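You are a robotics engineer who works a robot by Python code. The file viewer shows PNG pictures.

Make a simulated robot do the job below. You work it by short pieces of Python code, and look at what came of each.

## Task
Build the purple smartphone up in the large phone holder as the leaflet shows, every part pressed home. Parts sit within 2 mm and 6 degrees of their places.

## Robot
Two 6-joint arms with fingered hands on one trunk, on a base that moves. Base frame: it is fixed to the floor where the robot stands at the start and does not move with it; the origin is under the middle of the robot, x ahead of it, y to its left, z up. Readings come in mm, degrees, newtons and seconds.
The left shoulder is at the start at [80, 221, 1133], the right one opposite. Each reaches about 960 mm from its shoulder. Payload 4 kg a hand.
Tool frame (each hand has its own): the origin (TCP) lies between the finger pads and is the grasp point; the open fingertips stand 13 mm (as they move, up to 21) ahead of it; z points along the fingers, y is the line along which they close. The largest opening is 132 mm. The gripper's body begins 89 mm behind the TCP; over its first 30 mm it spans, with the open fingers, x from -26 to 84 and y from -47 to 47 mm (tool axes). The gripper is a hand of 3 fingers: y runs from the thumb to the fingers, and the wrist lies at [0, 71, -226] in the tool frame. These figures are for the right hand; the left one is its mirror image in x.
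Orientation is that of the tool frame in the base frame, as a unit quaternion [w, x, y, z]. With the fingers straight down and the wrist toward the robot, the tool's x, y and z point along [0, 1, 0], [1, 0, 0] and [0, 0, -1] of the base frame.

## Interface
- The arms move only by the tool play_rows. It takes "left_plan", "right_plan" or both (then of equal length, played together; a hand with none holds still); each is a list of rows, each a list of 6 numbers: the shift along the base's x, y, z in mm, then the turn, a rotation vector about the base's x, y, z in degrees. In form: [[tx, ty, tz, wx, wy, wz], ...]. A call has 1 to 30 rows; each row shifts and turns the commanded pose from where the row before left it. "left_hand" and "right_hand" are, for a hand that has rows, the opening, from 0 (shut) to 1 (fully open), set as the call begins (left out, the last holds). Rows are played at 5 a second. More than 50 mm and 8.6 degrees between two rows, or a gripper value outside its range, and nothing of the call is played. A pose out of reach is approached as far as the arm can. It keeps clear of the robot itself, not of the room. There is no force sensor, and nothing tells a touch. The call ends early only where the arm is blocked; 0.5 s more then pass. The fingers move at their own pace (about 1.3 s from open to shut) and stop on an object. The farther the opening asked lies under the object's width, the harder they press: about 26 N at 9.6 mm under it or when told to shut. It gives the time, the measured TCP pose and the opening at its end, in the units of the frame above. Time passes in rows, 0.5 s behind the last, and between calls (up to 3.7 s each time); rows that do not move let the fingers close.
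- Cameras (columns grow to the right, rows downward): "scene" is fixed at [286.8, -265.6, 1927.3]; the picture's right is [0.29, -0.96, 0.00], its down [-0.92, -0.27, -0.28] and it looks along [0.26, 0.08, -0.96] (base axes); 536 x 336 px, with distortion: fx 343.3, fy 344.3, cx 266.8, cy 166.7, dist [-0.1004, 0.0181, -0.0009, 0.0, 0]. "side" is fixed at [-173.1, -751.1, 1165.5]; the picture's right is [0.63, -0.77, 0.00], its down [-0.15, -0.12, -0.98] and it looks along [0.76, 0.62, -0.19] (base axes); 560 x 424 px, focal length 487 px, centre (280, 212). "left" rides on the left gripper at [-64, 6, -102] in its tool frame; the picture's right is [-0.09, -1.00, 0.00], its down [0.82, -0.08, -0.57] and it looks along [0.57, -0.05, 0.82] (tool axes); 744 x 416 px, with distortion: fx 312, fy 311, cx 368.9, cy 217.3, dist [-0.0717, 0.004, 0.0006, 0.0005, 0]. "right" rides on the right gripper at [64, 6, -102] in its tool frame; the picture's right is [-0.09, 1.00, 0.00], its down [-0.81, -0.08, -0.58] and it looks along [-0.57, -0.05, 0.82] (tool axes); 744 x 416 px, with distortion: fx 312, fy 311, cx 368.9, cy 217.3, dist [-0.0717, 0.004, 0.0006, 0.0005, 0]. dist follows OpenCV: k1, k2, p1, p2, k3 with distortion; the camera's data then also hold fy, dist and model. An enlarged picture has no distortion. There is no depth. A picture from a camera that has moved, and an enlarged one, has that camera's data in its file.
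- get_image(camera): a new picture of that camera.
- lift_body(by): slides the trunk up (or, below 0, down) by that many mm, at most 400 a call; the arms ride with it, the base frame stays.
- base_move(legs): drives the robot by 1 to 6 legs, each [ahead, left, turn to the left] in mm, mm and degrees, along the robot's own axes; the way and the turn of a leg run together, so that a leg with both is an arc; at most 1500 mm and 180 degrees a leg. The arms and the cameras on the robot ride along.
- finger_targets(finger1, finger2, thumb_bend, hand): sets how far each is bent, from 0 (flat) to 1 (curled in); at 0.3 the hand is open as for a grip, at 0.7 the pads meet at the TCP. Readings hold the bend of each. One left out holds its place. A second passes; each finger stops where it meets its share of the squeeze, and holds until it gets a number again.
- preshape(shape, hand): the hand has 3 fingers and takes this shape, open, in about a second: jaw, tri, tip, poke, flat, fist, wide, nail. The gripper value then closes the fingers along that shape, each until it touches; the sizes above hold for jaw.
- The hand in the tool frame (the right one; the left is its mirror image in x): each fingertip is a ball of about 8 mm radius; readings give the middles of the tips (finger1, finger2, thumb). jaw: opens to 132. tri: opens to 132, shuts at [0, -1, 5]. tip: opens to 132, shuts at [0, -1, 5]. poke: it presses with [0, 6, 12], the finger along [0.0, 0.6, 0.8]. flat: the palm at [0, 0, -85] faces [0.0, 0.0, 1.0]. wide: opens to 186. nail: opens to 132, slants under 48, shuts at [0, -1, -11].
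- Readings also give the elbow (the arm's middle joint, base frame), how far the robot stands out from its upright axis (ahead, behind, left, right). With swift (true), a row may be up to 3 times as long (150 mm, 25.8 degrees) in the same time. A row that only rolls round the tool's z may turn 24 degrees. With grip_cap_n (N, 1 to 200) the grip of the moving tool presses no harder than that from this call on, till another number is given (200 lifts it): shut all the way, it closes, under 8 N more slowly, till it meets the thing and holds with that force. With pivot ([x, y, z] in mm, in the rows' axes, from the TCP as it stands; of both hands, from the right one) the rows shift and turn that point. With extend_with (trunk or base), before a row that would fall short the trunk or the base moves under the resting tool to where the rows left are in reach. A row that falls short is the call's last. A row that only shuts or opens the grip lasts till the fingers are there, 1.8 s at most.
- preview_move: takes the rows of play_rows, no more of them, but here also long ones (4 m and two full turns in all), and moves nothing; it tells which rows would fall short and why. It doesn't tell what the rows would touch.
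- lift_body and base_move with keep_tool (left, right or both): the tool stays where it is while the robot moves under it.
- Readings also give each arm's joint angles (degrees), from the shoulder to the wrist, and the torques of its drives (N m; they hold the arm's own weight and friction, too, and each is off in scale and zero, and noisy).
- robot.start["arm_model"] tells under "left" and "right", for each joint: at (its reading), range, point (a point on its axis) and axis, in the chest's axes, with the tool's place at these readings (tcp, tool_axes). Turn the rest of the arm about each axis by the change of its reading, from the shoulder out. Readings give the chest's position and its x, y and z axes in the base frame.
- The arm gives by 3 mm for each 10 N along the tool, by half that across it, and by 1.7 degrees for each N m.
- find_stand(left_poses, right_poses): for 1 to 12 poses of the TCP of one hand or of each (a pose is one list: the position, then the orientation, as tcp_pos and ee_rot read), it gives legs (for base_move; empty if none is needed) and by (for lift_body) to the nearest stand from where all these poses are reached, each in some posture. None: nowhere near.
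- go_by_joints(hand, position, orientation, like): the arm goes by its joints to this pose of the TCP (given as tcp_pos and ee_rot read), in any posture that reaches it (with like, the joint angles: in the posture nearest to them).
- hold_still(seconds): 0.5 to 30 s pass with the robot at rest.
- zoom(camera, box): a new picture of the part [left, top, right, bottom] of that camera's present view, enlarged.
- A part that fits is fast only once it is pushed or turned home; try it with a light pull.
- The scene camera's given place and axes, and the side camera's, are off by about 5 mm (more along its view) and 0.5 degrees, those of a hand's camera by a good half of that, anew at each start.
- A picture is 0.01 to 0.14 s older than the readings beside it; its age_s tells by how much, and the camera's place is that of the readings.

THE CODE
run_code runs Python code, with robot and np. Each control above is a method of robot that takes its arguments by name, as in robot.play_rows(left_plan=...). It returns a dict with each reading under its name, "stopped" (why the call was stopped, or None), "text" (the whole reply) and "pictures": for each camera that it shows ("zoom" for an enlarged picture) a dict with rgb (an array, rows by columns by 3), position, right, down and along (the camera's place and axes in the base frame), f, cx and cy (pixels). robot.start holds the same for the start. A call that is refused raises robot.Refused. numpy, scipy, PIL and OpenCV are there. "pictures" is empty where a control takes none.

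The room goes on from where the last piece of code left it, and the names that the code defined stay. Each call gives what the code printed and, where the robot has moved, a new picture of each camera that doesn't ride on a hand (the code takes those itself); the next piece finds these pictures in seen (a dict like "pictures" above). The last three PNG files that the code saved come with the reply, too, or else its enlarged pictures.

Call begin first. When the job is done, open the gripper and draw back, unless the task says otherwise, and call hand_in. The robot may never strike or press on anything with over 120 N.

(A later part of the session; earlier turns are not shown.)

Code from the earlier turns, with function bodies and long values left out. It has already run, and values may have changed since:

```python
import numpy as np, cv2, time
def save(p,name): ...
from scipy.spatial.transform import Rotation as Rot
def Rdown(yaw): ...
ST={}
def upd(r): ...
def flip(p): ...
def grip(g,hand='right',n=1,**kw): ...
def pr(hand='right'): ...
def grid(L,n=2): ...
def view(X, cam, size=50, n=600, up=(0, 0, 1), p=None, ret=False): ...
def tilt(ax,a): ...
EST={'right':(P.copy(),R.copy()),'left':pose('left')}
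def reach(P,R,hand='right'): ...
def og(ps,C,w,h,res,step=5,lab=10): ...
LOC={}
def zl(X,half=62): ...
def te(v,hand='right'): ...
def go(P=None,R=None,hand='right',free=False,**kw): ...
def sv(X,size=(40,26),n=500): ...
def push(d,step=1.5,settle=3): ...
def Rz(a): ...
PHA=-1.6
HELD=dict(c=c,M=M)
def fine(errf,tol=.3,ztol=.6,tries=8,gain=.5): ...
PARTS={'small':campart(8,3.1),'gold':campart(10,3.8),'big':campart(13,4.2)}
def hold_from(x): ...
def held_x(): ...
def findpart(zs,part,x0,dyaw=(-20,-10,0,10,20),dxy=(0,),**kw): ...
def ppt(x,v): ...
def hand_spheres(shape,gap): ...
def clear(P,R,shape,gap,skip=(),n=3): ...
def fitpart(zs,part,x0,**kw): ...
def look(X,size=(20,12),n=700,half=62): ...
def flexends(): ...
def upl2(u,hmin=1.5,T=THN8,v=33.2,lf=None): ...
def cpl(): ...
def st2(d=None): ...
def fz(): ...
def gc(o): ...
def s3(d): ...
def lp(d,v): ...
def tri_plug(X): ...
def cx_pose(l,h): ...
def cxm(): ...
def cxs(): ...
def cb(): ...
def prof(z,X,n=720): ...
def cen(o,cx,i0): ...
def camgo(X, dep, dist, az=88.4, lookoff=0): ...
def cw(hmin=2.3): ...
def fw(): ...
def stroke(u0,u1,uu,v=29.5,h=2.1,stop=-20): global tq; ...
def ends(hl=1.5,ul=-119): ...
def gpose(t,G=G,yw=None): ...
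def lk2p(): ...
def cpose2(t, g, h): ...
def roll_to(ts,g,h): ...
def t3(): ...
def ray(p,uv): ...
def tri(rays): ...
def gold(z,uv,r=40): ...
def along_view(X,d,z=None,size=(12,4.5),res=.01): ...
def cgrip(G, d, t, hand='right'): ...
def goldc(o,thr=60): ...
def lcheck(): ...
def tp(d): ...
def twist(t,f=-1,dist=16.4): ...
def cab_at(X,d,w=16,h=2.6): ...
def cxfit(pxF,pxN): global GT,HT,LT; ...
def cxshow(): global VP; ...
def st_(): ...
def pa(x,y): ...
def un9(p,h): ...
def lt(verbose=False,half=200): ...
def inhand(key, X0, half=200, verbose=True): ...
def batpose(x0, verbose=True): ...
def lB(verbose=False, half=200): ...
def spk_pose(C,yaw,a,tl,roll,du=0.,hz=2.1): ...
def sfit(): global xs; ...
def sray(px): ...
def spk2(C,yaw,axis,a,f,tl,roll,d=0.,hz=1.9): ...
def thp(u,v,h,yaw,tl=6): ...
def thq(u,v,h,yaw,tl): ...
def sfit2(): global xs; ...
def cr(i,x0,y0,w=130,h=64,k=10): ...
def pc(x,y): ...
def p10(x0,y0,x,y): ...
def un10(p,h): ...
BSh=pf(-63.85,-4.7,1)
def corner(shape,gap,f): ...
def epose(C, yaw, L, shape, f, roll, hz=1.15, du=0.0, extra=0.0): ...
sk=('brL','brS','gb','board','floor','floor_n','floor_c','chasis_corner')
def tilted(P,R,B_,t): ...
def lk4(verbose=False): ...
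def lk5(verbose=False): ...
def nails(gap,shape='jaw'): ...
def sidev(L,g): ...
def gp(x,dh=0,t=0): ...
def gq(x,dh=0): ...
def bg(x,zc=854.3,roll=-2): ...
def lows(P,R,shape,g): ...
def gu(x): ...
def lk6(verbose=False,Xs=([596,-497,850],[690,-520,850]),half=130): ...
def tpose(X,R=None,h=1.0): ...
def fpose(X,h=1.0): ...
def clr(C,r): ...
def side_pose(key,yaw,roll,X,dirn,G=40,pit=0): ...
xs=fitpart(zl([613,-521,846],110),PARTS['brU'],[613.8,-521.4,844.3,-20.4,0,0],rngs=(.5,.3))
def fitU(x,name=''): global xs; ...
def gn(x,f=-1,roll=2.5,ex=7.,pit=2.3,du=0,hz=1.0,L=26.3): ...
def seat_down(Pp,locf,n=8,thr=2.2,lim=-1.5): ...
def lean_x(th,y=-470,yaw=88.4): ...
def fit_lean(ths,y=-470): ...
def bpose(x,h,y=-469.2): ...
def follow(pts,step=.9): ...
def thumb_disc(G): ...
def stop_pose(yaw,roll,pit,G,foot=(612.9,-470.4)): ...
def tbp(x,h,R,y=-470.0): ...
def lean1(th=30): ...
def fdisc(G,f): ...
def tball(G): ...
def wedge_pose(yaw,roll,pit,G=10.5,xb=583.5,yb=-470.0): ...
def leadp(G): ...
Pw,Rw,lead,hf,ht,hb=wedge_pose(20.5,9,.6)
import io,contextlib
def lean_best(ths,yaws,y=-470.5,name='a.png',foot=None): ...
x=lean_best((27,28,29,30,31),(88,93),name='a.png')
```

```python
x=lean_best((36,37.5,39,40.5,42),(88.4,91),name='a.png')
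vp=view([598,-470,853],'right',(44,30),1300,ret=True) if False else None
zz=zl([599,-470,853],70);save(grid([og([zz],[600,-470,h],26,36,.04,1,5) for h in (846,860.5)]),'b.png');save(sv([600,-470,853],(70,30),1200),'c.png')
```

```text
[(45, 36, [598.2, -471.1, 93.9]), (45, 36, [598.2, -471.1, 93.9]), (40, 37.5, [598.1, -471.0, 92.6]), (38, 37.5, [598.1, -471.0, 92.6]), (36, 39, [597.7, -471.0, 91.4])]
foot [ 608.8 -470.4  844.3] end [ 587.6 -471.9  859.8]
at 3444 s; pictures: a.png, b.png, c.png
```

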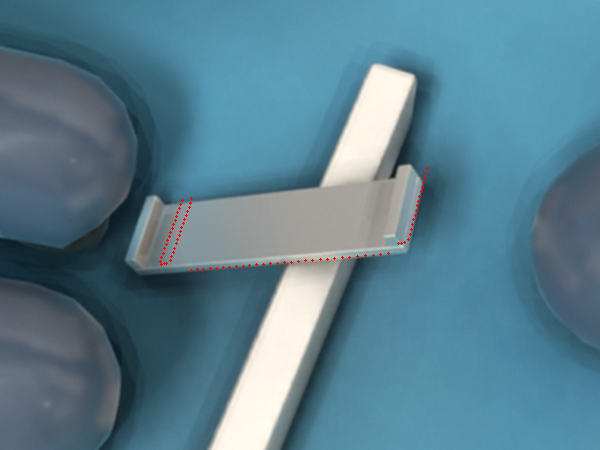

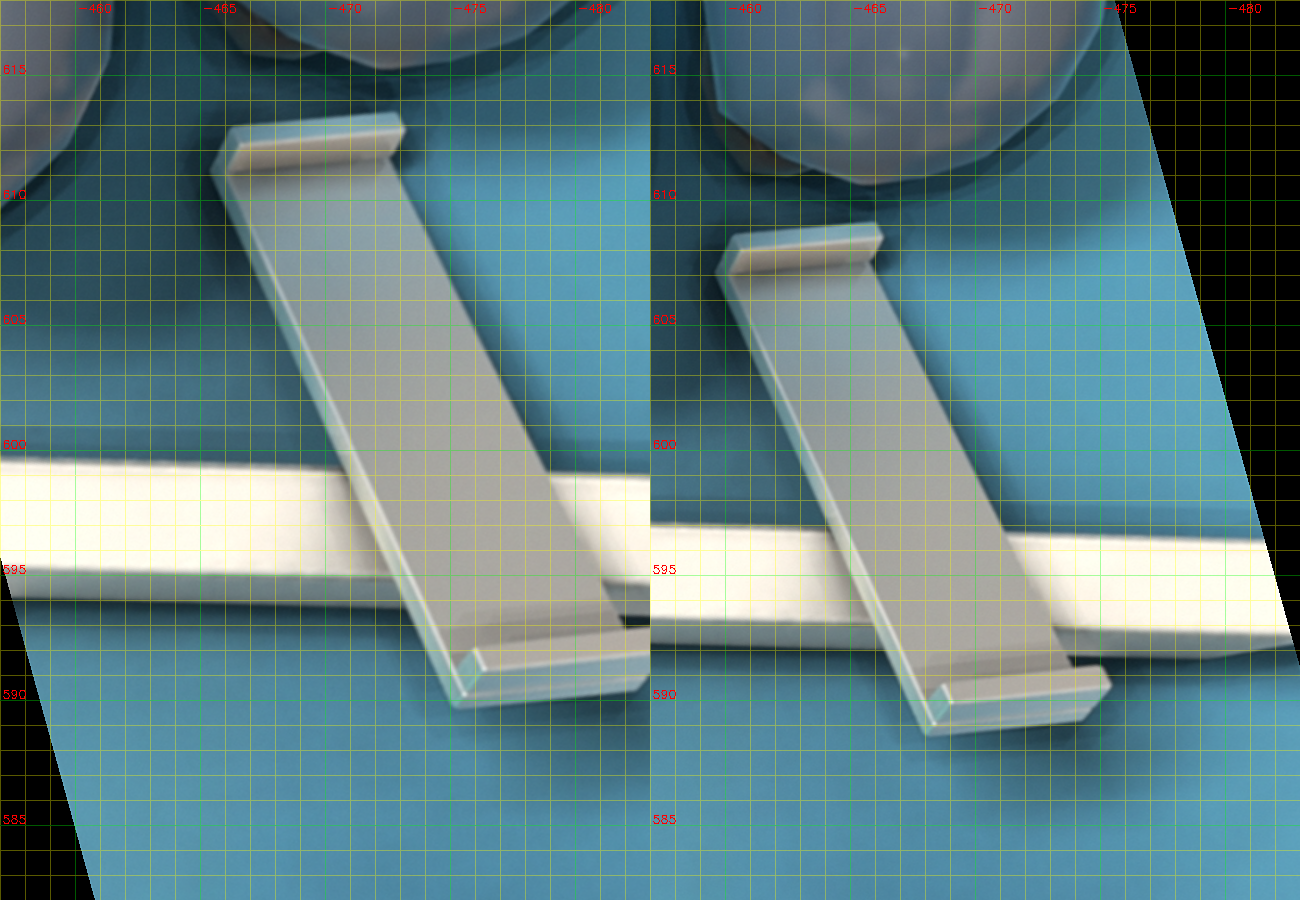

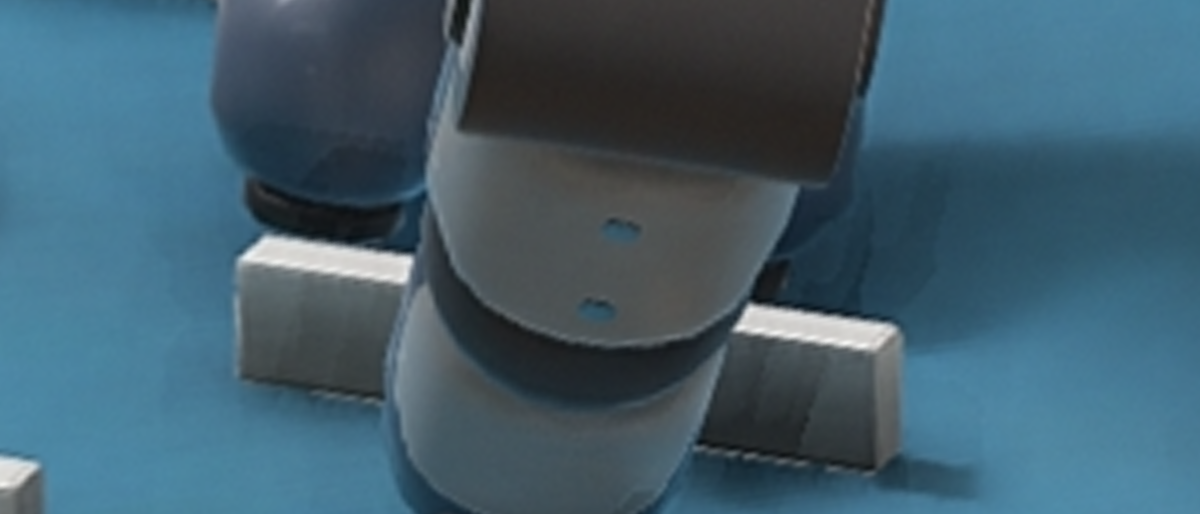

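```python
Pw,Rw,lead,hf,ht,hb=wedge_pose(23,12,3.0,xb=584.0,yb=-471.3);print(lead,hf,ht,hb,[clear(Pw+[0,0,-.4],Rw,'nail',g_,skip=('mat',),n=1) for g_ in (10.5,14)]);LD=Rw.T@(lead-Pw)
push([0,0,1.5],step=.8);go(Pw+[0,0,2],Rw,step=1.5,astep=1.5);grip(24/132,n=2);fine(lambda:(lk6() and Pw+[0,0,1.5]-EST['right'][0]),tol=.35,ztol=.6,gain=.7,tries=4)
seat_down(Pw,lk6,lim=-1.0,thr=2.4);push([0,0,.4],step=.4);lk6();print(EST['right'][0]-Pw,te(leadp(24)));A=[look([598,-470,853],(56,36),650)]
for g_ in (18.5,14.5):
    grip(g_/132,n=2);pr();lk6();A.append(look([598,-470,853],(56,36),650))
save(np.hstack(A[-2:]),'a.png');save(A[0],'b.png')
```

```text
[ 609.15 -469.73  845.37] 0.0 0.7292938424045587 11.809837912786747 [[(0.9, 'brL', 'f1')], [(2.2, 'brL', 'f1')]]
  e [-0.3  -0.28  0.03]; ok
[(-0.37, 1.1), (-0.07, 2.2), (0.33, 0.3), (-0.96, 3.7)] [ 0.82  0.21 -0.96]
[ 0.81 -0.    0.06] [ 616.19 -467.15  845.84]
[598.0, -462.2, 843.6] 20.4 nail [0.7, 0.7, 0.49] [[12.3, 17.7, -9.9], [-11.8, 17.6, -11.1], [0.4, -17.5, -12.8]]
[598.0, -462.2, 843.5] 18.5 nail [0.7, 0.7, 0.5] [[12.7, 17.4, -11.1], [-12.3, 17.1, -10.9], [0.7, -16.1, -13.2]]
at 3456 s; pictures: scene, side, a.png, b.png
```

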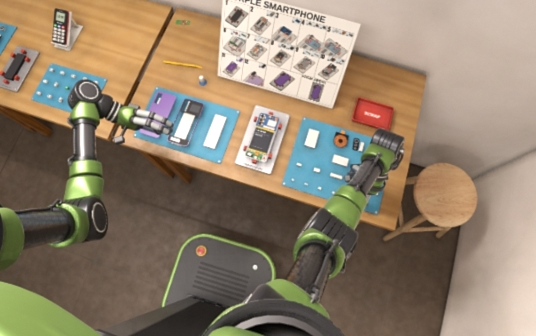

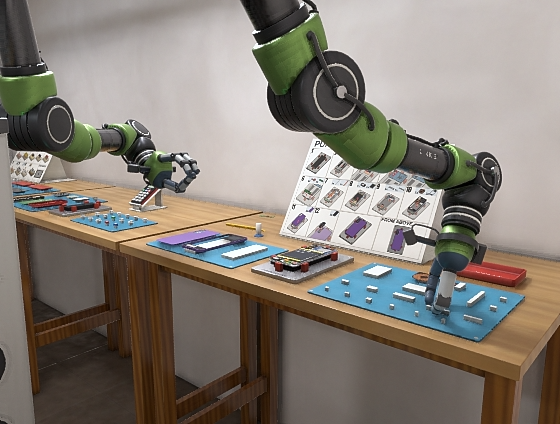

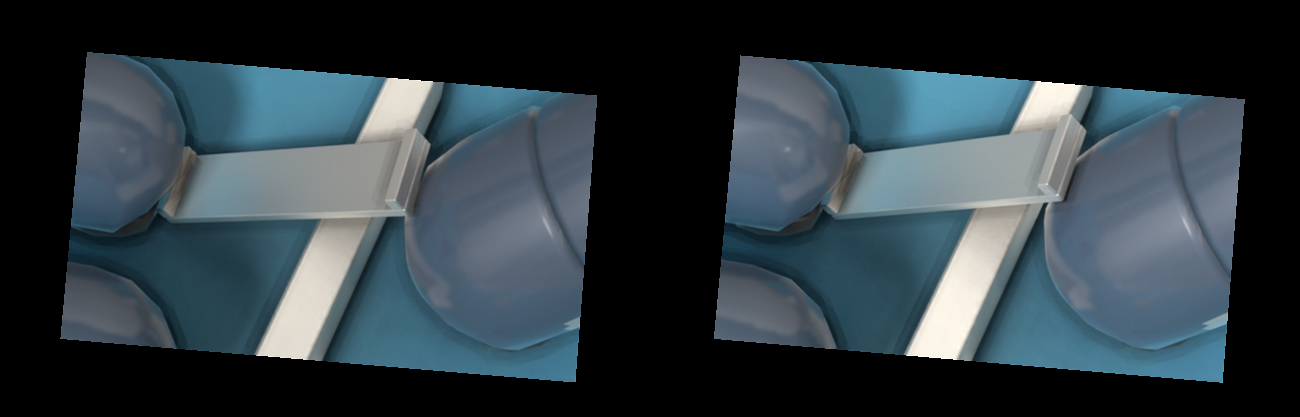

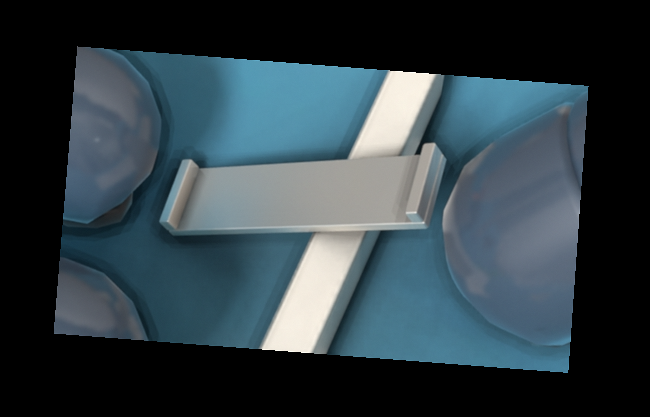

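```python
upd(robot.hold_still(seconds=1.5));pr();lk6();print(EST['right'][0]-Pw,te(ST['right_fingertips'][2]))
zz=zl([599,-470,853],70);save(grid([og([zz],[600,-470,h],26,36,.04,1,5) for h in (846,861)]),'b.png');save(look([598,-470,853],(50,34),900),'a.png')
```

```text
[598.0, -462.2, 843.6] 14.8 nail [0.72, 0.72, 0.52] [[11.7, 13.6, -11.6], [-11.5, 13.2, -11.0], [0.2, -14.8, -12.8]]
[ 0.7   0.41 -1.52] [ 584.25 -470.97  855.12]
at 3458 s; pictures: scene, side, b.png, a.png
```

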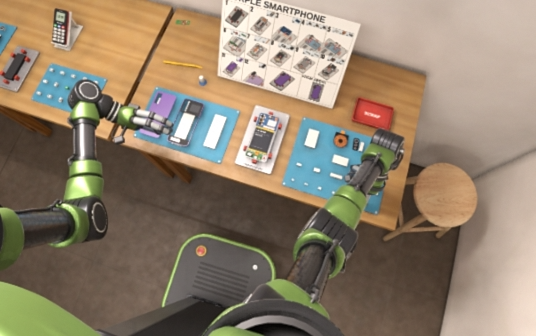

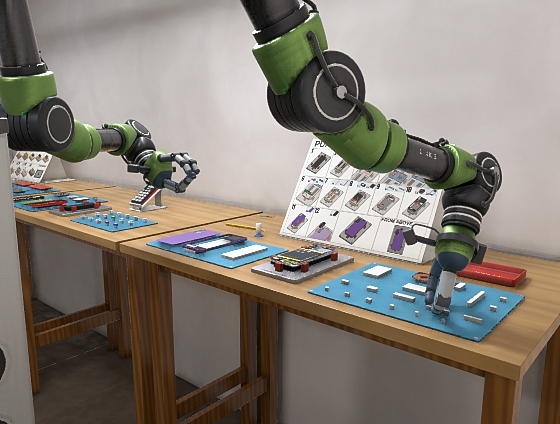

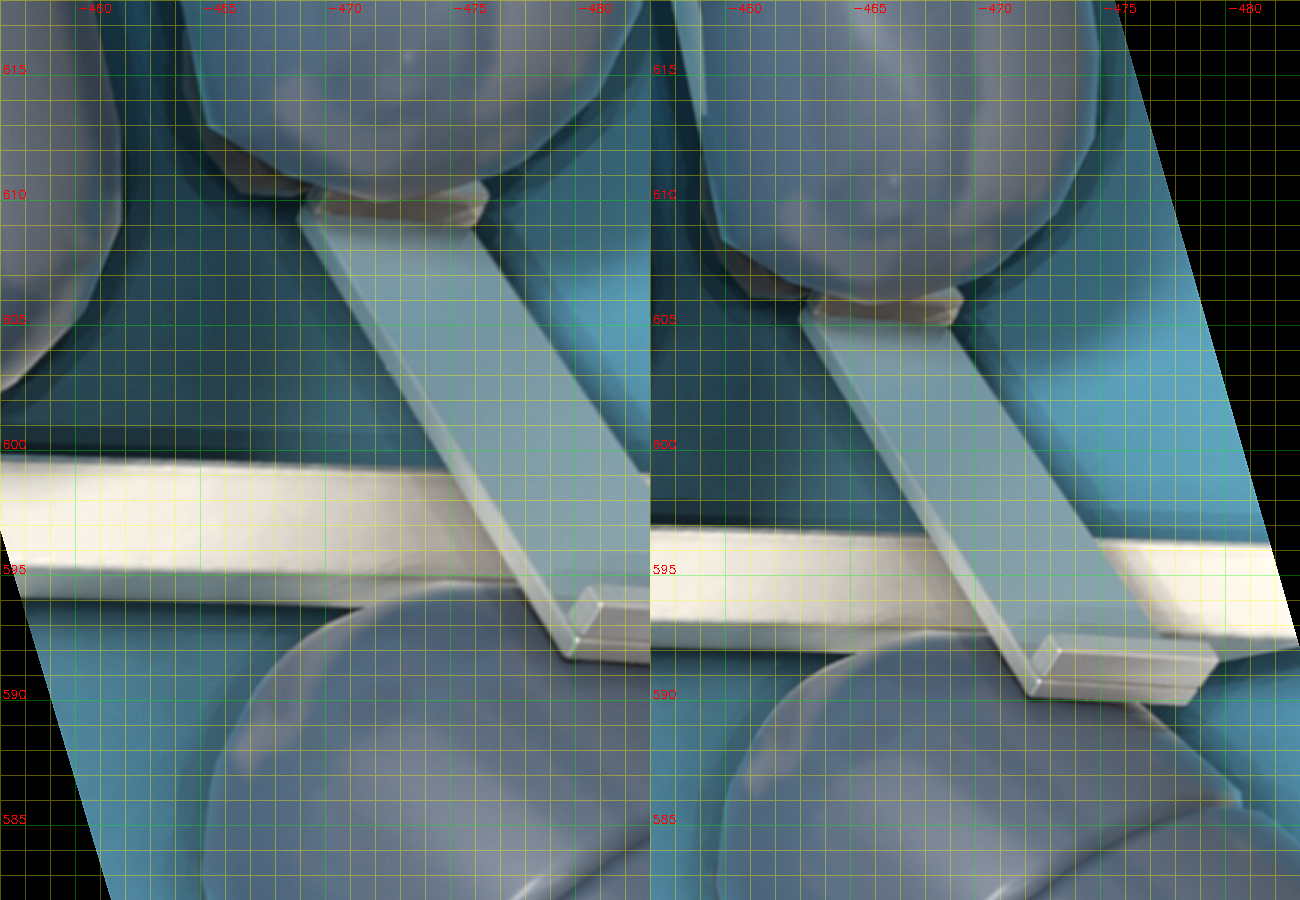

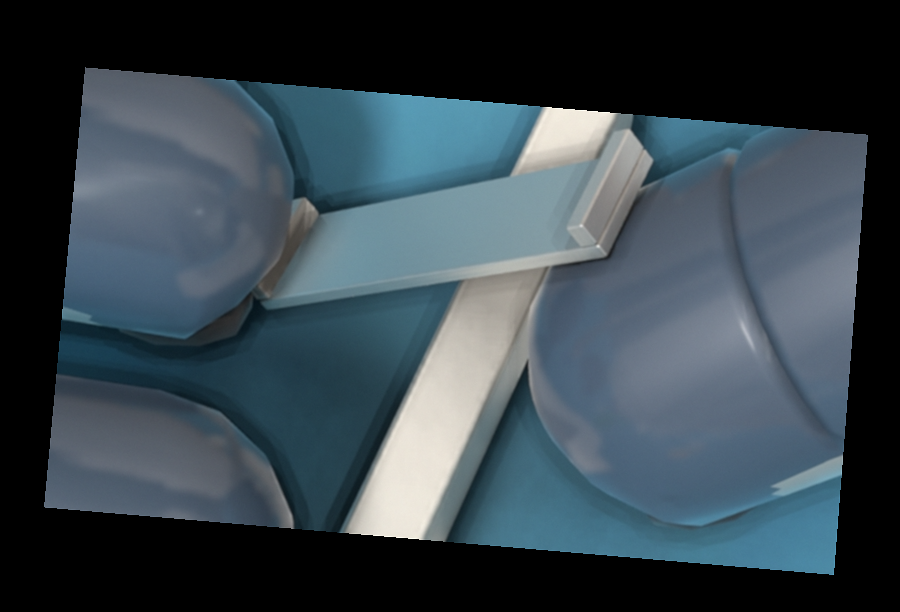

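```python
TBn=np.array([0,-15.3,-12.5]);print(te(TBn)-[0,0,844.3]);yb=te(TBn)[1]-.3
def seg(x_,h_,step=.7):
    t=np.array([x_,yb,844.3+h_])-te(TBn);push(list(t),step=step);lk6();print((te(TBn)-[0,0,844.3]).round(1),end=' ')
A=[]
push([.2,0,.9],step=.5);lk6();print((te(TBn)-[0,0,844.3]).round(1))
seg(586.2,13.0);A.append(look([600,-472,856],(50,36),460))
seg(587.8,15.3);A.append(look([600,-472,856],(50,36),460))
seg(589.6,17.6);A.append(look([600,-472,856],(50,36),460))
save(np.hstack(A),'a.png')
```

```text
[ 583.86 -471.27   10.46]
[ 583.9 -471.6   11.8]
[ 586.3 -472.    13. ] [ 588.  -471.5   15.1] [ 589.2 -472.1   17.2]
at 3464 s; pictures: scene, side, a.png
```

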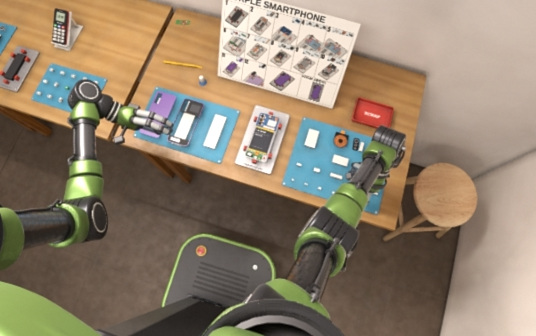

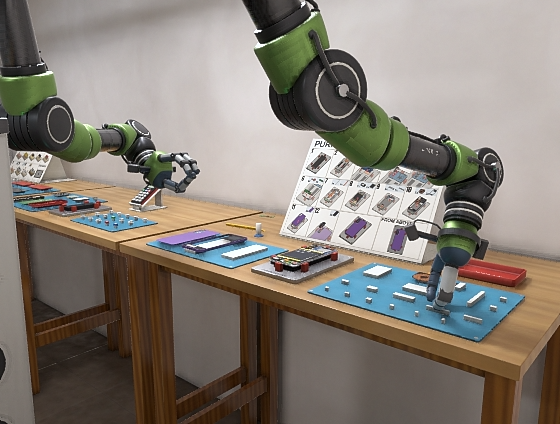

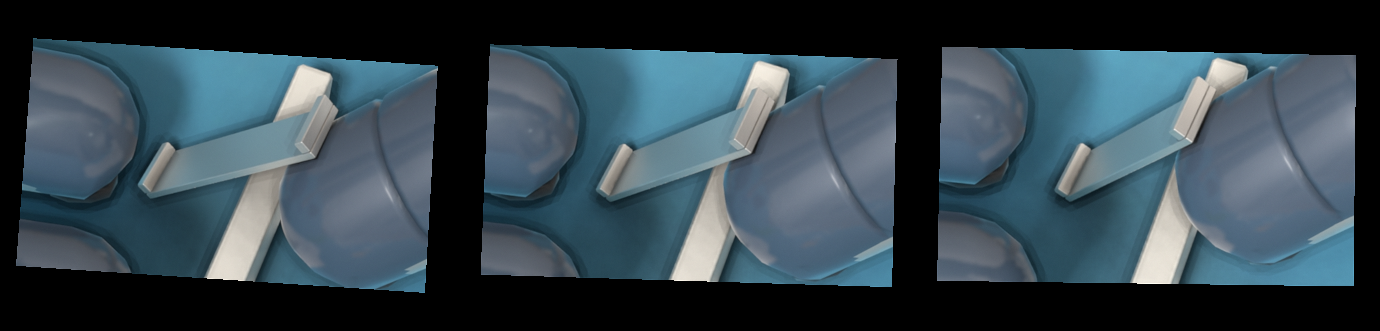

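```python
A=[];yb=-472.2
seg(591.5,19.5);seg(594.5,21.3);A.append(look([603,-472,858],(56,40),460))
seg(598,22);seg(600.5,22);A.append(look([606,-472,858],(56,40),460))
seg(604.5,22,step=.5);A.append(look([612,-472,856],(56,40),460))
save(np.hstack(A),'a.png');save(sv([610,-470,856],(80,36),1100),'b.png')
```

```text
[ 591.6 -471.5   19.8] [ 595.2 -472.3   21.1] [ 597.6 -471.6   22.5] [ 600.7 -472.2   21.9] [ 605.3 -472.6   21.8]
at 3473 s; pictures: scene, side, a.png, b.png
```

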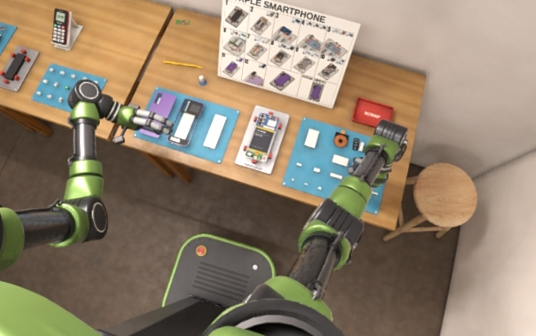

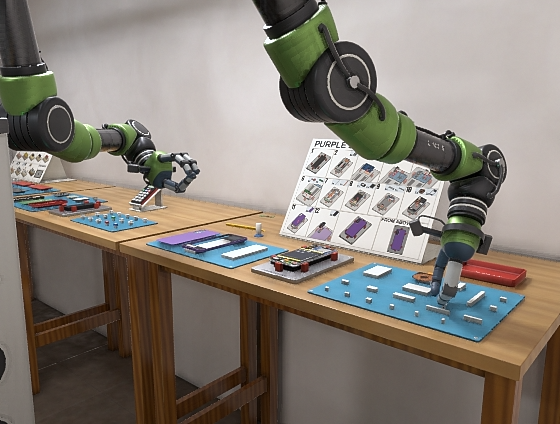

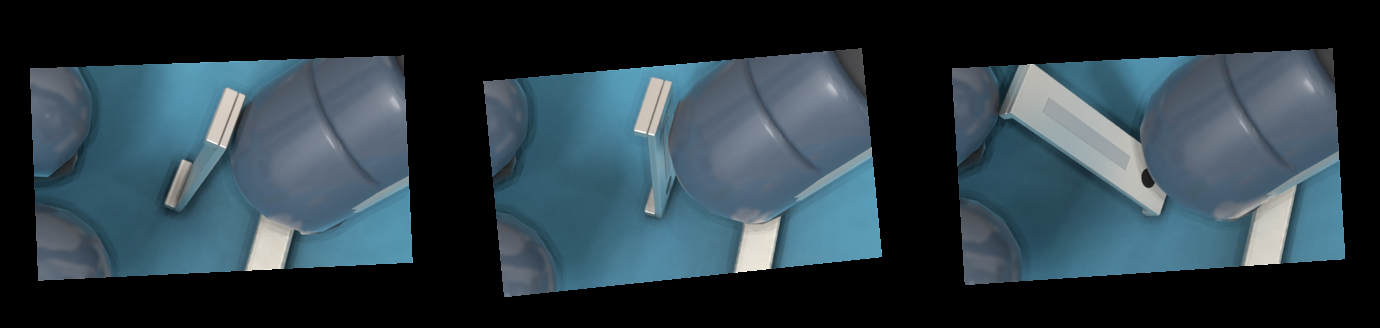

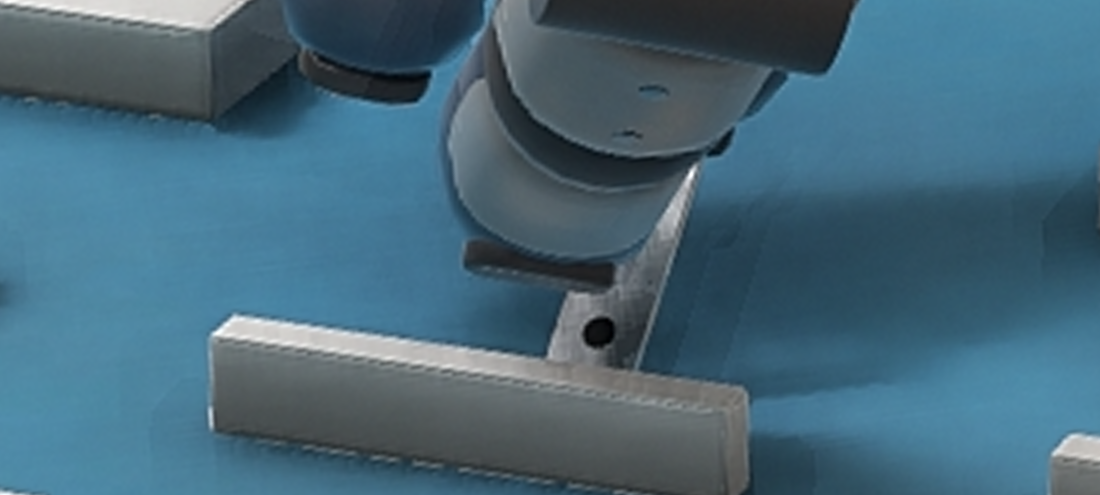

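```python
grip(40/132,n=3);push([0,0,12],step=4);go([628,-466,880],Rdown(30),step=5,astep=5);lk6()
zz=zl([623,-472,846],110);save(og([zz],[622,-472,846.4],40,50,.06,2,10),'a.png');save(flip(LOC['p']),'c.png')
```

```text
at 3477 s; pictures: scene, side, a.png, c.png
```

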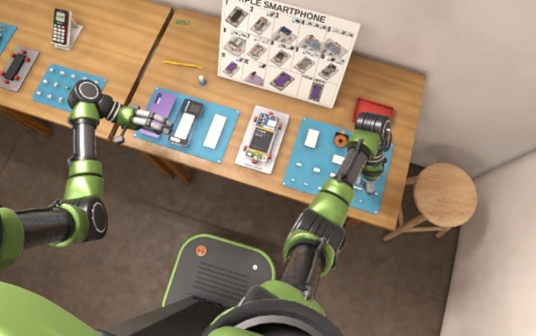

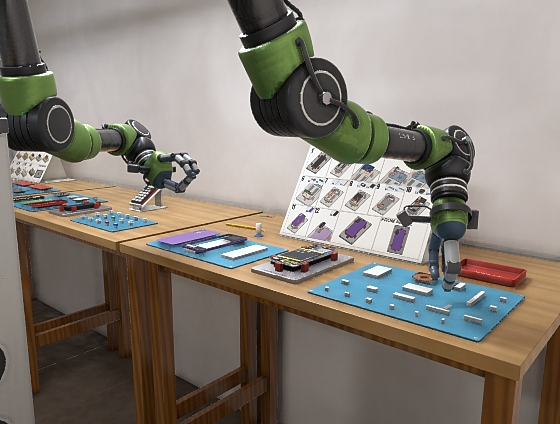

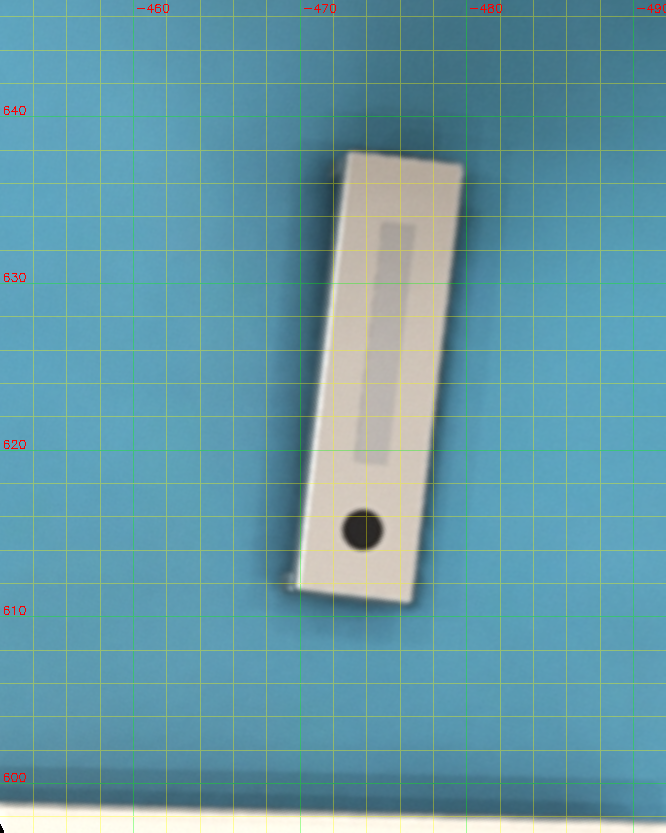

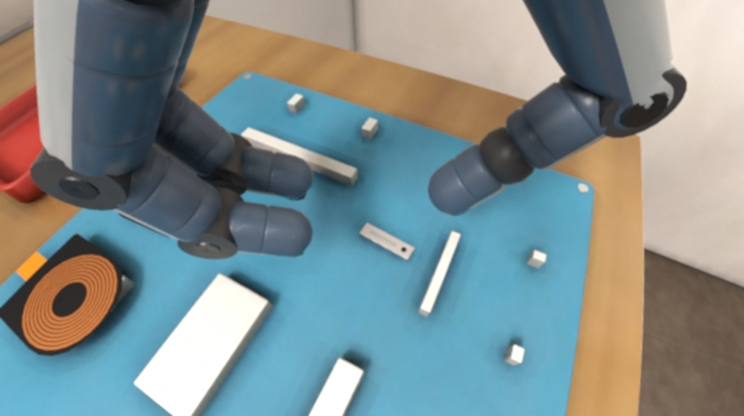

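```python
def fitS(x,name='',z=846):
    global xs
    zz=zl(np.r_[x[:2],x[2]+2],100)
    with contextlib.redirect_stdout(io.StringIO()): y=findpart(zz,PARTS['brS'],x,dyaw=(-5,0,5),dxy=(-1.2,0,1.2),name=name,size=56)
    xs=y;return y
print(fitS(np.array([624.4,-474.8,844.3,-96.5,0,0]),'a.png'))
G=25;S,nm=hand_spheres('nail',G);T=S[np.array(nm)=='thn'];TT=T[T[:,1]>T[:,1].max()-.1].mean(0)[:3]
def thumb_push_pose(X,dirn,yaw,pit,G=25):
    R=Rdown(yaw)@tilt('x',-pit);D=thumb_disc(G)@R.T;z0=844.3-D[:,2].min();low=D[D[:,2]+z0<844.3+1.0];lead=low[np.argmax(low[:,:2]@np.array(dirn)[:2])]
    return np.array([X[0]-lead[0],X[1]-lead[1],z0]),R,R.T@lead
d=Rz(xs[3])@[0,1,0.];a=ppt(xs,[0,-13.15-2,0])
for yaw in (30,45,60,75):
    for pit in (6,12,18):
        P,R,l=thumb_push_pose(a,d,yaw,pit);print(yaw,pit,[clear(P+d*s,R,'nail',G,skip=('mat',),n=1)[0] for s in (0,14)],round(reach(P,R)[0]))
for s in (6,9,12):
  for dyw in (0,15):
    x=xs.copy();x[:3]+=d*s;x[3]+=dyw;P,R,g=gn(x,-1);print(s,dyw,clear(P,R,'nail',g+6,skip=('mat',),n=2),round(reach(P,R)[0]),round(reach(P+[0,0,20],R)[0]))
```

```text
[ 624.31 -474.79  844.3   -96.77   -0.      0.  ]
30 6 [(-2.6, 'brL', 'th'), (5.7, 'brL', 'th')] 13
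30 12 [(-3.9, 'brL', 'th'), (2.9, 'brL', 'th')] 15
30 18 [(-5.2, 'brL', 'th'), (0.1, 'brL', 'th')] 18
45 6 [(-2.2, 'brL', 'th'), (4.2, 'p_mb', 'f1')] 18
45 12 [(-3.4, 'brL', 'th'), (4.5, 'brL', 'th')] 20
45 18 [(-4.8, 'brL', 'th'), (1.6, 'brL', 'th')] 23
60 6 [(-1.8, 'brL', 'th'), (4.7, 'p_mb', 'f2')] 24
60 12 [(-2.7, 'brL', 'th'), (7.2, 'brL', 'th')] 26
60 18 [(-4.1, 'brL', 'th'), (5.1, 'brL', 'th')] 28
75 6 [(-1.5, 'brL', 'th'), (0.0, 'p_gb', 'f1')] 31
75 12 [(-2.0, 'brL', 'th'), (3.8, 'p_gb', 'f1n')] 32
75 18 [(-2.6, 'brL', 'th'), (7.8, 'p_gb', 'f1n')] 33
6 0 [(1.1, 'brL', 'th'), (12.0, 'p_flex', 'f2')] 9 4
6 15 [(1.6, 'brL', 'th'), (8.1, 'p_mb', 'f1')] 11 7
9 0 [(3.0, 'brL', 'th'), (11.5, 'p_flex', 'f2')] 10 4
9 15 [(3.6, 'brL', 'th'), (8.4, 'p_mb', 'f1')] 12 7
12 0 [(4.9, 'brL', 'th'), (11.2, 'p_flex', 'f2')] 11 5
12 15 [(5.7, 'brL', 'th'), (8.6, 'p_mb', 'f1')] 12 7
at 3477 s; pictures: a.png
```

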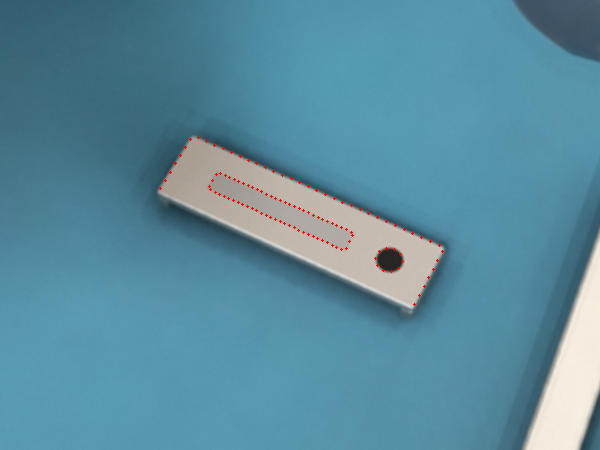

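```python
def thumb_push_pose(X,dirn,yaw,pit,roll=0,G=25):
    R=Rdown(yaw)@tilt('y',roll)@tilt('x',-pit);D=thumb_disc(G)@R.T;z0=844.3-D[:,2].min();low=D[D[:,2]+z0<844.3+1.0];lead=low[np.argmax(low[:,:2]@np.array(dirn)[:2])]
    return np.array([X[0]-lead[0],X[1]-lead[1],z0]),R,R.T@lead
a=ppt(xs,[0,-13.15-1.6,0]);res=[];S,nm=hand_spheres('nail',25);nm=np.array(nm)
for yaw in (45,60,75,90):
    for pit in (6,12,18,24):
        for roll in (0,8,16,24):
            P,R,l=thumb_push_pose(a,d,yaw,pit,roll);W=P+S[:,:3]@R.T;lo=(W[:,2]-S[:,3])[np.char.startswith(nm,'f')].min()-844.3
            if lo<3: continue
            c=min(clr(W+d*s,S[:,3]) for s in (0,6,12));b=P+R@tball(25);res.append((round(float(c[0]),1),c[1],yaw,pit,roll,round(float(lo),1),(b-[0,0,844.3]).round(1).tolist(),round(reach(P,R)[0])))
for r in sorted(res,reverse=True)[:10]: print(r)
```

```text
(2.7, 'brL', 90, 18, 24, 6.0, [609.5, -474.7, 10.4], 20)
(2.6, 'brL', 90, 24, 24, 9.4, [609.4, -476.2, 10.1], 16)
(2.2, 'brL', 75, 18, 24, 6.0, [608.7, -476.3, 10.4], 14)
(1.4, 'brL', 90, 12, 16, 4.4, [608.1, -473.7, 10.6], 29)
(1.3, 'brL', 90, 18, 16, 8.0, [608.1, -474.7, 10.3], 29)
(1.2, 'brL', 90, 24, 16, 11.7, [608.0, -476.2, 10.0], 29)
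(1.2, 'brL', 75, 24, 24, 9.4, [608.3, -477.2, 10.1], 13)
(1.2, 'brL', 75, 12, 16, 4.4, [607.7, -474.4, 10.6], 24)
(0.7, 'brL', 75, 18, 16, 8.0, [607.3, -475.9, 10.3], 25)
(-0.0, 'brL', 90, 12, 8, 6.3, [606.7, -473.7, 10.4], 33)
at 3477 s; pictures: none, as the robot has not moved
```

```python
P1,R1,l=thumb_push_pose(a,d,86,16,20);print([clear(P1+d*s,R1,'nail',25,skip=('mat',),n=2) for s in (0,12)],lows(P1,R1,'nail',25))
grip(25/132,n=1,grip_cap_n=20);go(P1+[0,0,30],R1,step=6,astep=7);lk6(True);go(P1+[0,0,12],R1,step=5)
fine(lambda:(lk6() and P1+[0,0,10]-EST['right'][0]),tol=.35,ztol=.8,gain=.7,tries=4);go(P1+[0,0,3.5],R1,step=2.5);fine(lambda:(lk6() and P1+[0,0,2.6]-EST['right'][0]),tol=.35,ztol=.6,gain=.7,tries=4)
seat_down(P1,lk6,lim=-.8,thr=2.4);z_c=EST['right'][0][2];push([0,0,.5],step=.5);A=[look(xs[:3]+[-5,0,1],(56,40),650)]
for k in range(3):
    e=te(l)-a;lat=e-d*(e@d);push(list((d*4-lat*.6)[:2])+[np.clip(z_c+.1-EST['right'][0][2],-.3,.3)*.5],step=1);lk6();print((te(l)-a).round(2),end=' ')
A.append(look(xs[:3]+[5,0,1],(56,40),650));save(grid(A),'a.png')
push(list(-d*1.5+[0,0,1.5]),step=1,settle=0);push([0,0,22],step=5)
x=xs.copy();x[:3]+=d*10;P,R,g=gn(x,-1);go(P+[0,0,20],R,step=6,astep=7);lk6(True);print(fitS(x,'b.png'))
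```

```text
[[(1.9, 'brL', 'th'), (5.9, 'p_gb', 'f2n')], [(10.3, 'p_gb', 'f1n'), (10.5, 'p_mb', 'f2')]] {np.str_('f1'): 860.6, np.str_('f1n'): 858.3, np.str_('f2'): 852.4, np.str_('f2n'): 850.1, np.str_('th'): 845.6, np.str_('thn'): 843.5}
loc_edges [-0.51  0.12 -0.42 -0.   -0.    0.02] (195, 322, 0.04)
  e [-0.1   0.28 -1.52];  e [ 0.06  0.51 -0.26];  e [ 0.26 -0.28  0.4 ]; ok
  e [-0.07  0.5  -1.06];  e [ 0.24 -0.35 -1.73];  e [ 0.22  0.17 -0.9 ];  e [ 0.34 -0.41 -0.12];
[(1.67, 0.0), (1.62, 0.0), (0.26, 1.5), (-0.31, 3.0)] [ 0.45 -0.16 -0.31]
[ 3.94 -0.96  0.18] [ 8.41 -0.51  0.22] [12.63 -1.15  0.38] loc_edges [-0.88 -1.04 -0.23 -0.    0.01 -0.01] (153, 212, 0.045)
[ 635.68 -476.95  844.3   -97.58   -0.      0.  ]
at 3505 s; pictures: scene, side, a.png, b.png
```

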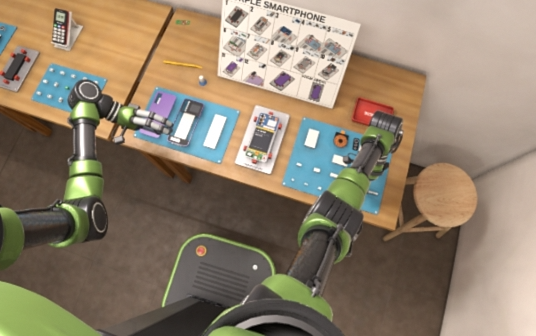

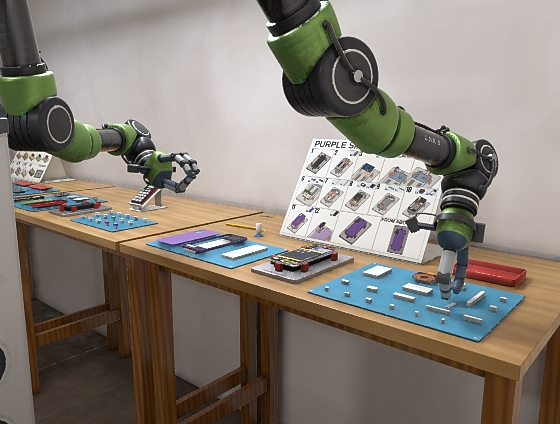

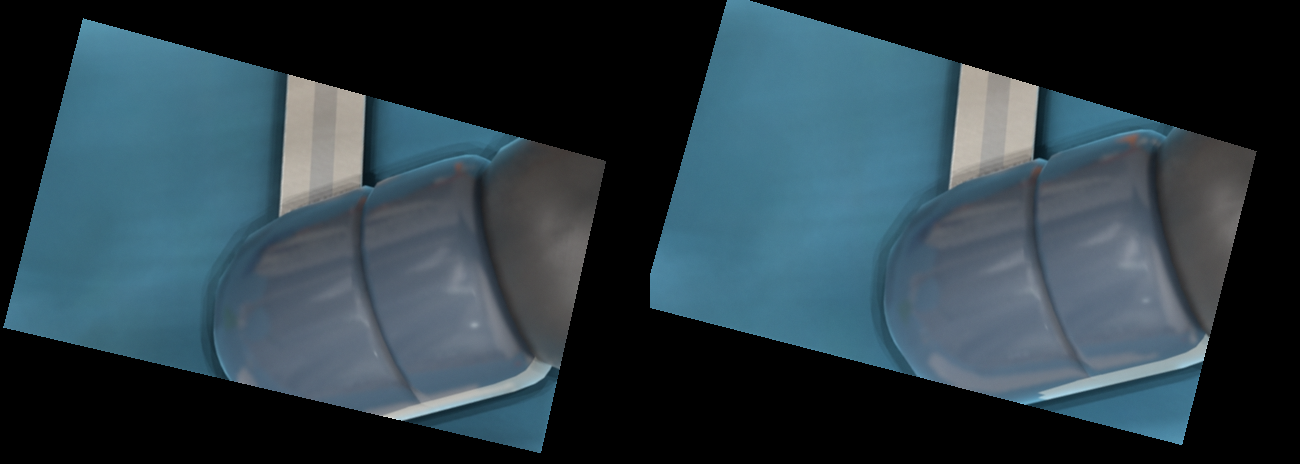

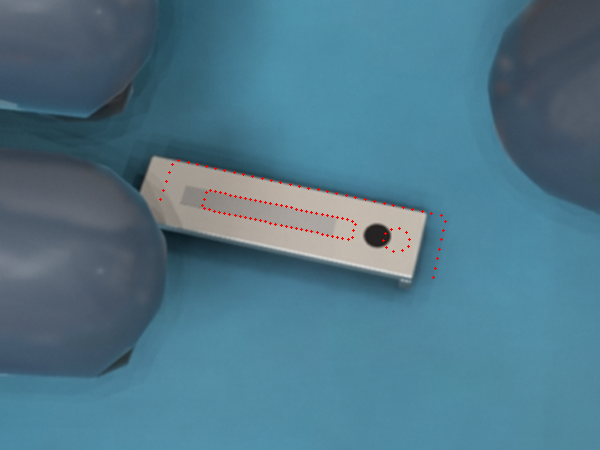

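```python
x=xs.copy();x[:3]+=d*2;print(fitS(x))
for t,dz in ((0,3.2),(3,2.4),(5,1.9),(6,1.8)):
    P,R,g=gn(np.r_[BSh,PHA],-1);P,R=tilted(P+[0,0,dz+.5],R,BSh+[0,0,dz],t);print(t,dz,clear(P,R,'nail',g,skip=sk,n=3),[c for c in clear(P,R,'nail',0,skip=sk,n=8) if c[2][:2]=='f1'][:1],clear(P,R,'nail',g+6,skip=sk,n=2),round(reach(P,R)[0]),round(reach(P+[0,0,25],R)[0]))
Pp,Rp,g0=gn(xs,-1);print(clear(Pp,Rp,'nail',g0+6,skip=('mat',)));grip(23.5/132,n=2,grip_cap_n=4)
go(Pp+[0,0,5],Rp,step=4);lk6();print(fitS(xs));Pp,Rp,g0=gn(xs,-1)
fine(lambda:(lk6() and Pp+[0,0,2.2]-EST['right'][0]),tol=.35,ztol=.6,gain=.7,tries=5)
seat_down(Pp,lk6,lim=-1.0,thr=2.4);pr();print(fitS(xs,'a.png'))
vp=view(xs[:3]+[0,0,3],'side',(60,22),1400,ret=True);o=vp['rgb'].copy();save(o,'b.png')
```

```text
[ 637.53 -477.2   844.3   -97.53   -0.      0.  ]
0 3.2 [(0.4, 'bat', 'f2n'), (0.8, 'spk', 'f2n'), (1.9, 'mot_c', 'thn')] [(1.4, 'usb', 'f1n')] [(0.6, 'spk', 'f2n'), (1.1, 'bat', 'f2n')] 18 15
3 2.4 [(0.4, 'bat', 'f2n'), (0.6, 'mot', 'thn'), (0.7, 'mot_c', 'thn')] [(0.6, 'usb', 'f1n')] [(-0.6, 'mot', 'thn'), (0.7, 'spk', 'f2n')] 19 16
5 1.9 [(-0.5, 'mot', 'thn'), (0.3, 'mot_c', 'thn'), (0.5, 'bat', 'f2n')] [(0.2, 'usb', 'f1n')] [(-1.4, 'mot', 'thn'), (0.8, 'bat', 'thn')] 20 17
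6 1.8 [(-0.9, 'mot', 'thn'), (0.3, 'mot_c', 'thn'), (0.6, 'bat', 'f2n')] [(0.1, 'usb', 'f1n')] [(-1.3, 'mot', 'thn'), (0.5, 'bat', 'th')] 21 17
[(5.7, 'brL', 'th'), (10.0, 'p_flex', 'f2'), (18.5, 'p_mb', 'f1')]
[ 637.44 -477.08  844.3   -97.4    -0.      0.  ]
  e [-0.45 -0.15 -2.91];  e [-1.08  0.59 -1.07];  e [ 0.73  0.18 -0.3 ];  e [-0.19  0.39 -0.68];  e [-0.09 -0.24  0.67];
[(1.51, 0.0), (0.37, -0.8), (0.37, 0.2), (-0.71, -0.8), (-0.58, -0.4), (-0.76, 1.7)] [ 0.49  0.   -0.76]
[638.8, -470.7, 842.8] 23.9 nail [0.68, 0.68, 0.48] [[12.2, 19.7, -11.1], [-12.2, 19.8, -11.1], [0.8, -21.5, -12.1]]
[ 637.56 -477.07  844.3   -97.46   -0.      0.  ]
at 3518 s; pictures: scene, side, a.png, b.png
```

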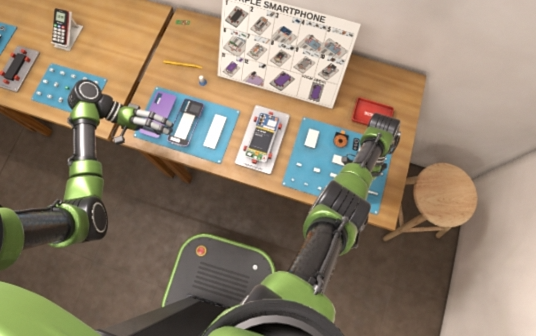

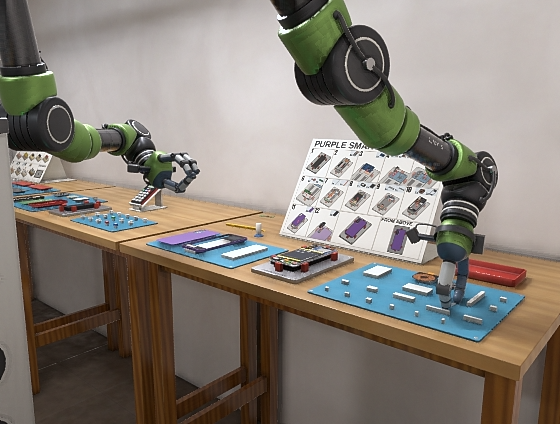

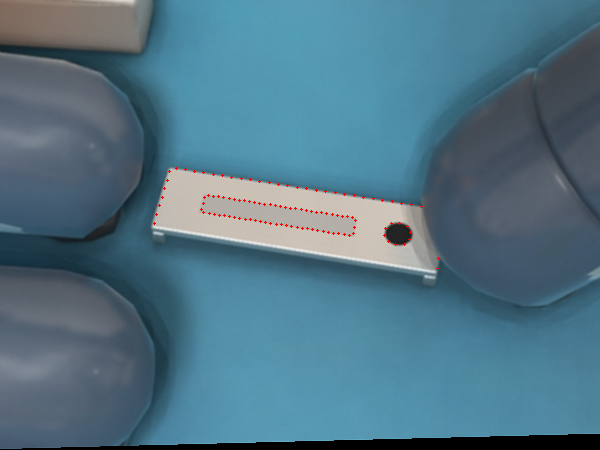

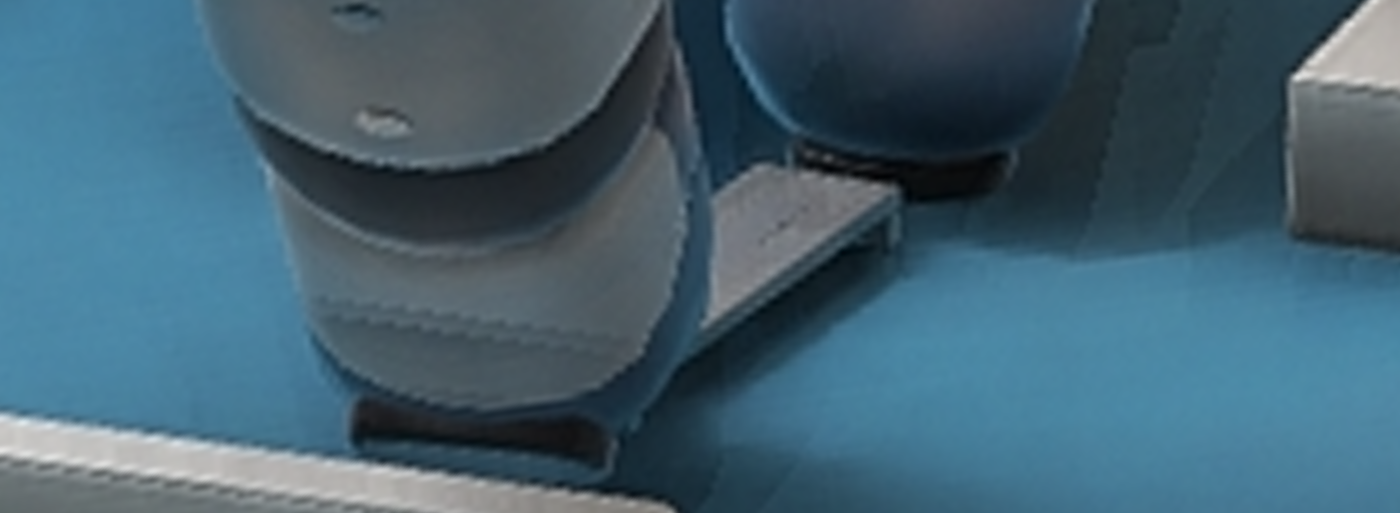

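```python
push([0,0,.2],step=.3);grip(0.0,grip_cap_n=3.5,n=1);grip(0.,n=4);pr();lk6();B=[sv(xs[:3]+[0,0,3],(60,20),1300)]
x0=xs.copy();xg=fitS(x0);A=[LOC['fitimg']];print(xg,xg-x0)
if ST['right_finger_gap']>7 and abs(xg[3]-x0[3])<6:
    hold_from(xg);push([0,0,4.5],step=1);pr();lk6();B.append(sv(xs[:3]+[0,0,5],(60,20),1300))
    x=fitpart(zl(te(HELD['c']),90),PARTS['brS'],held_x(),prior=(1,1,.3,3,.01,1),name='',size=56,rngs=(.8,.5,.3));print(x-held_x());A.append(LOC['fitimg'])
save(grid(A,len(A)),'a.png');save(np.vstack(B),'b.png')
```

```text
[638.7, -470.4, 842.5] 12.8 nail [0.75, 0.7, 0.5] [[12.2, 6.1, -11.2], [-11.6, 17.0, -11.3], [0.3, -17.1, -12.7]]
[ 637.49 -476.7   844.3   -96.4    -0.      0.  ] [-0.06  0.37 -0.    1.06  0.    0.  ]
in tool [-5.86 -1.17 -2.64]
[637.3, -471.1, 845.9] 12.8 nail [0.75, 0.7, 0.5] [[12.2, 6.1, -11.2], [-11.6, 17.0, -11.3], [0.3, -17.1, -12.7]]
fit [ 637.72 -476.78  848.07  -96.53    0.03    0.07] (53, 85, 0.009)
[-0.1   0.11 -0.   -0.23 -0.    0.04]
at 3522 s; pictures: scene, side, a.png, b.png
```

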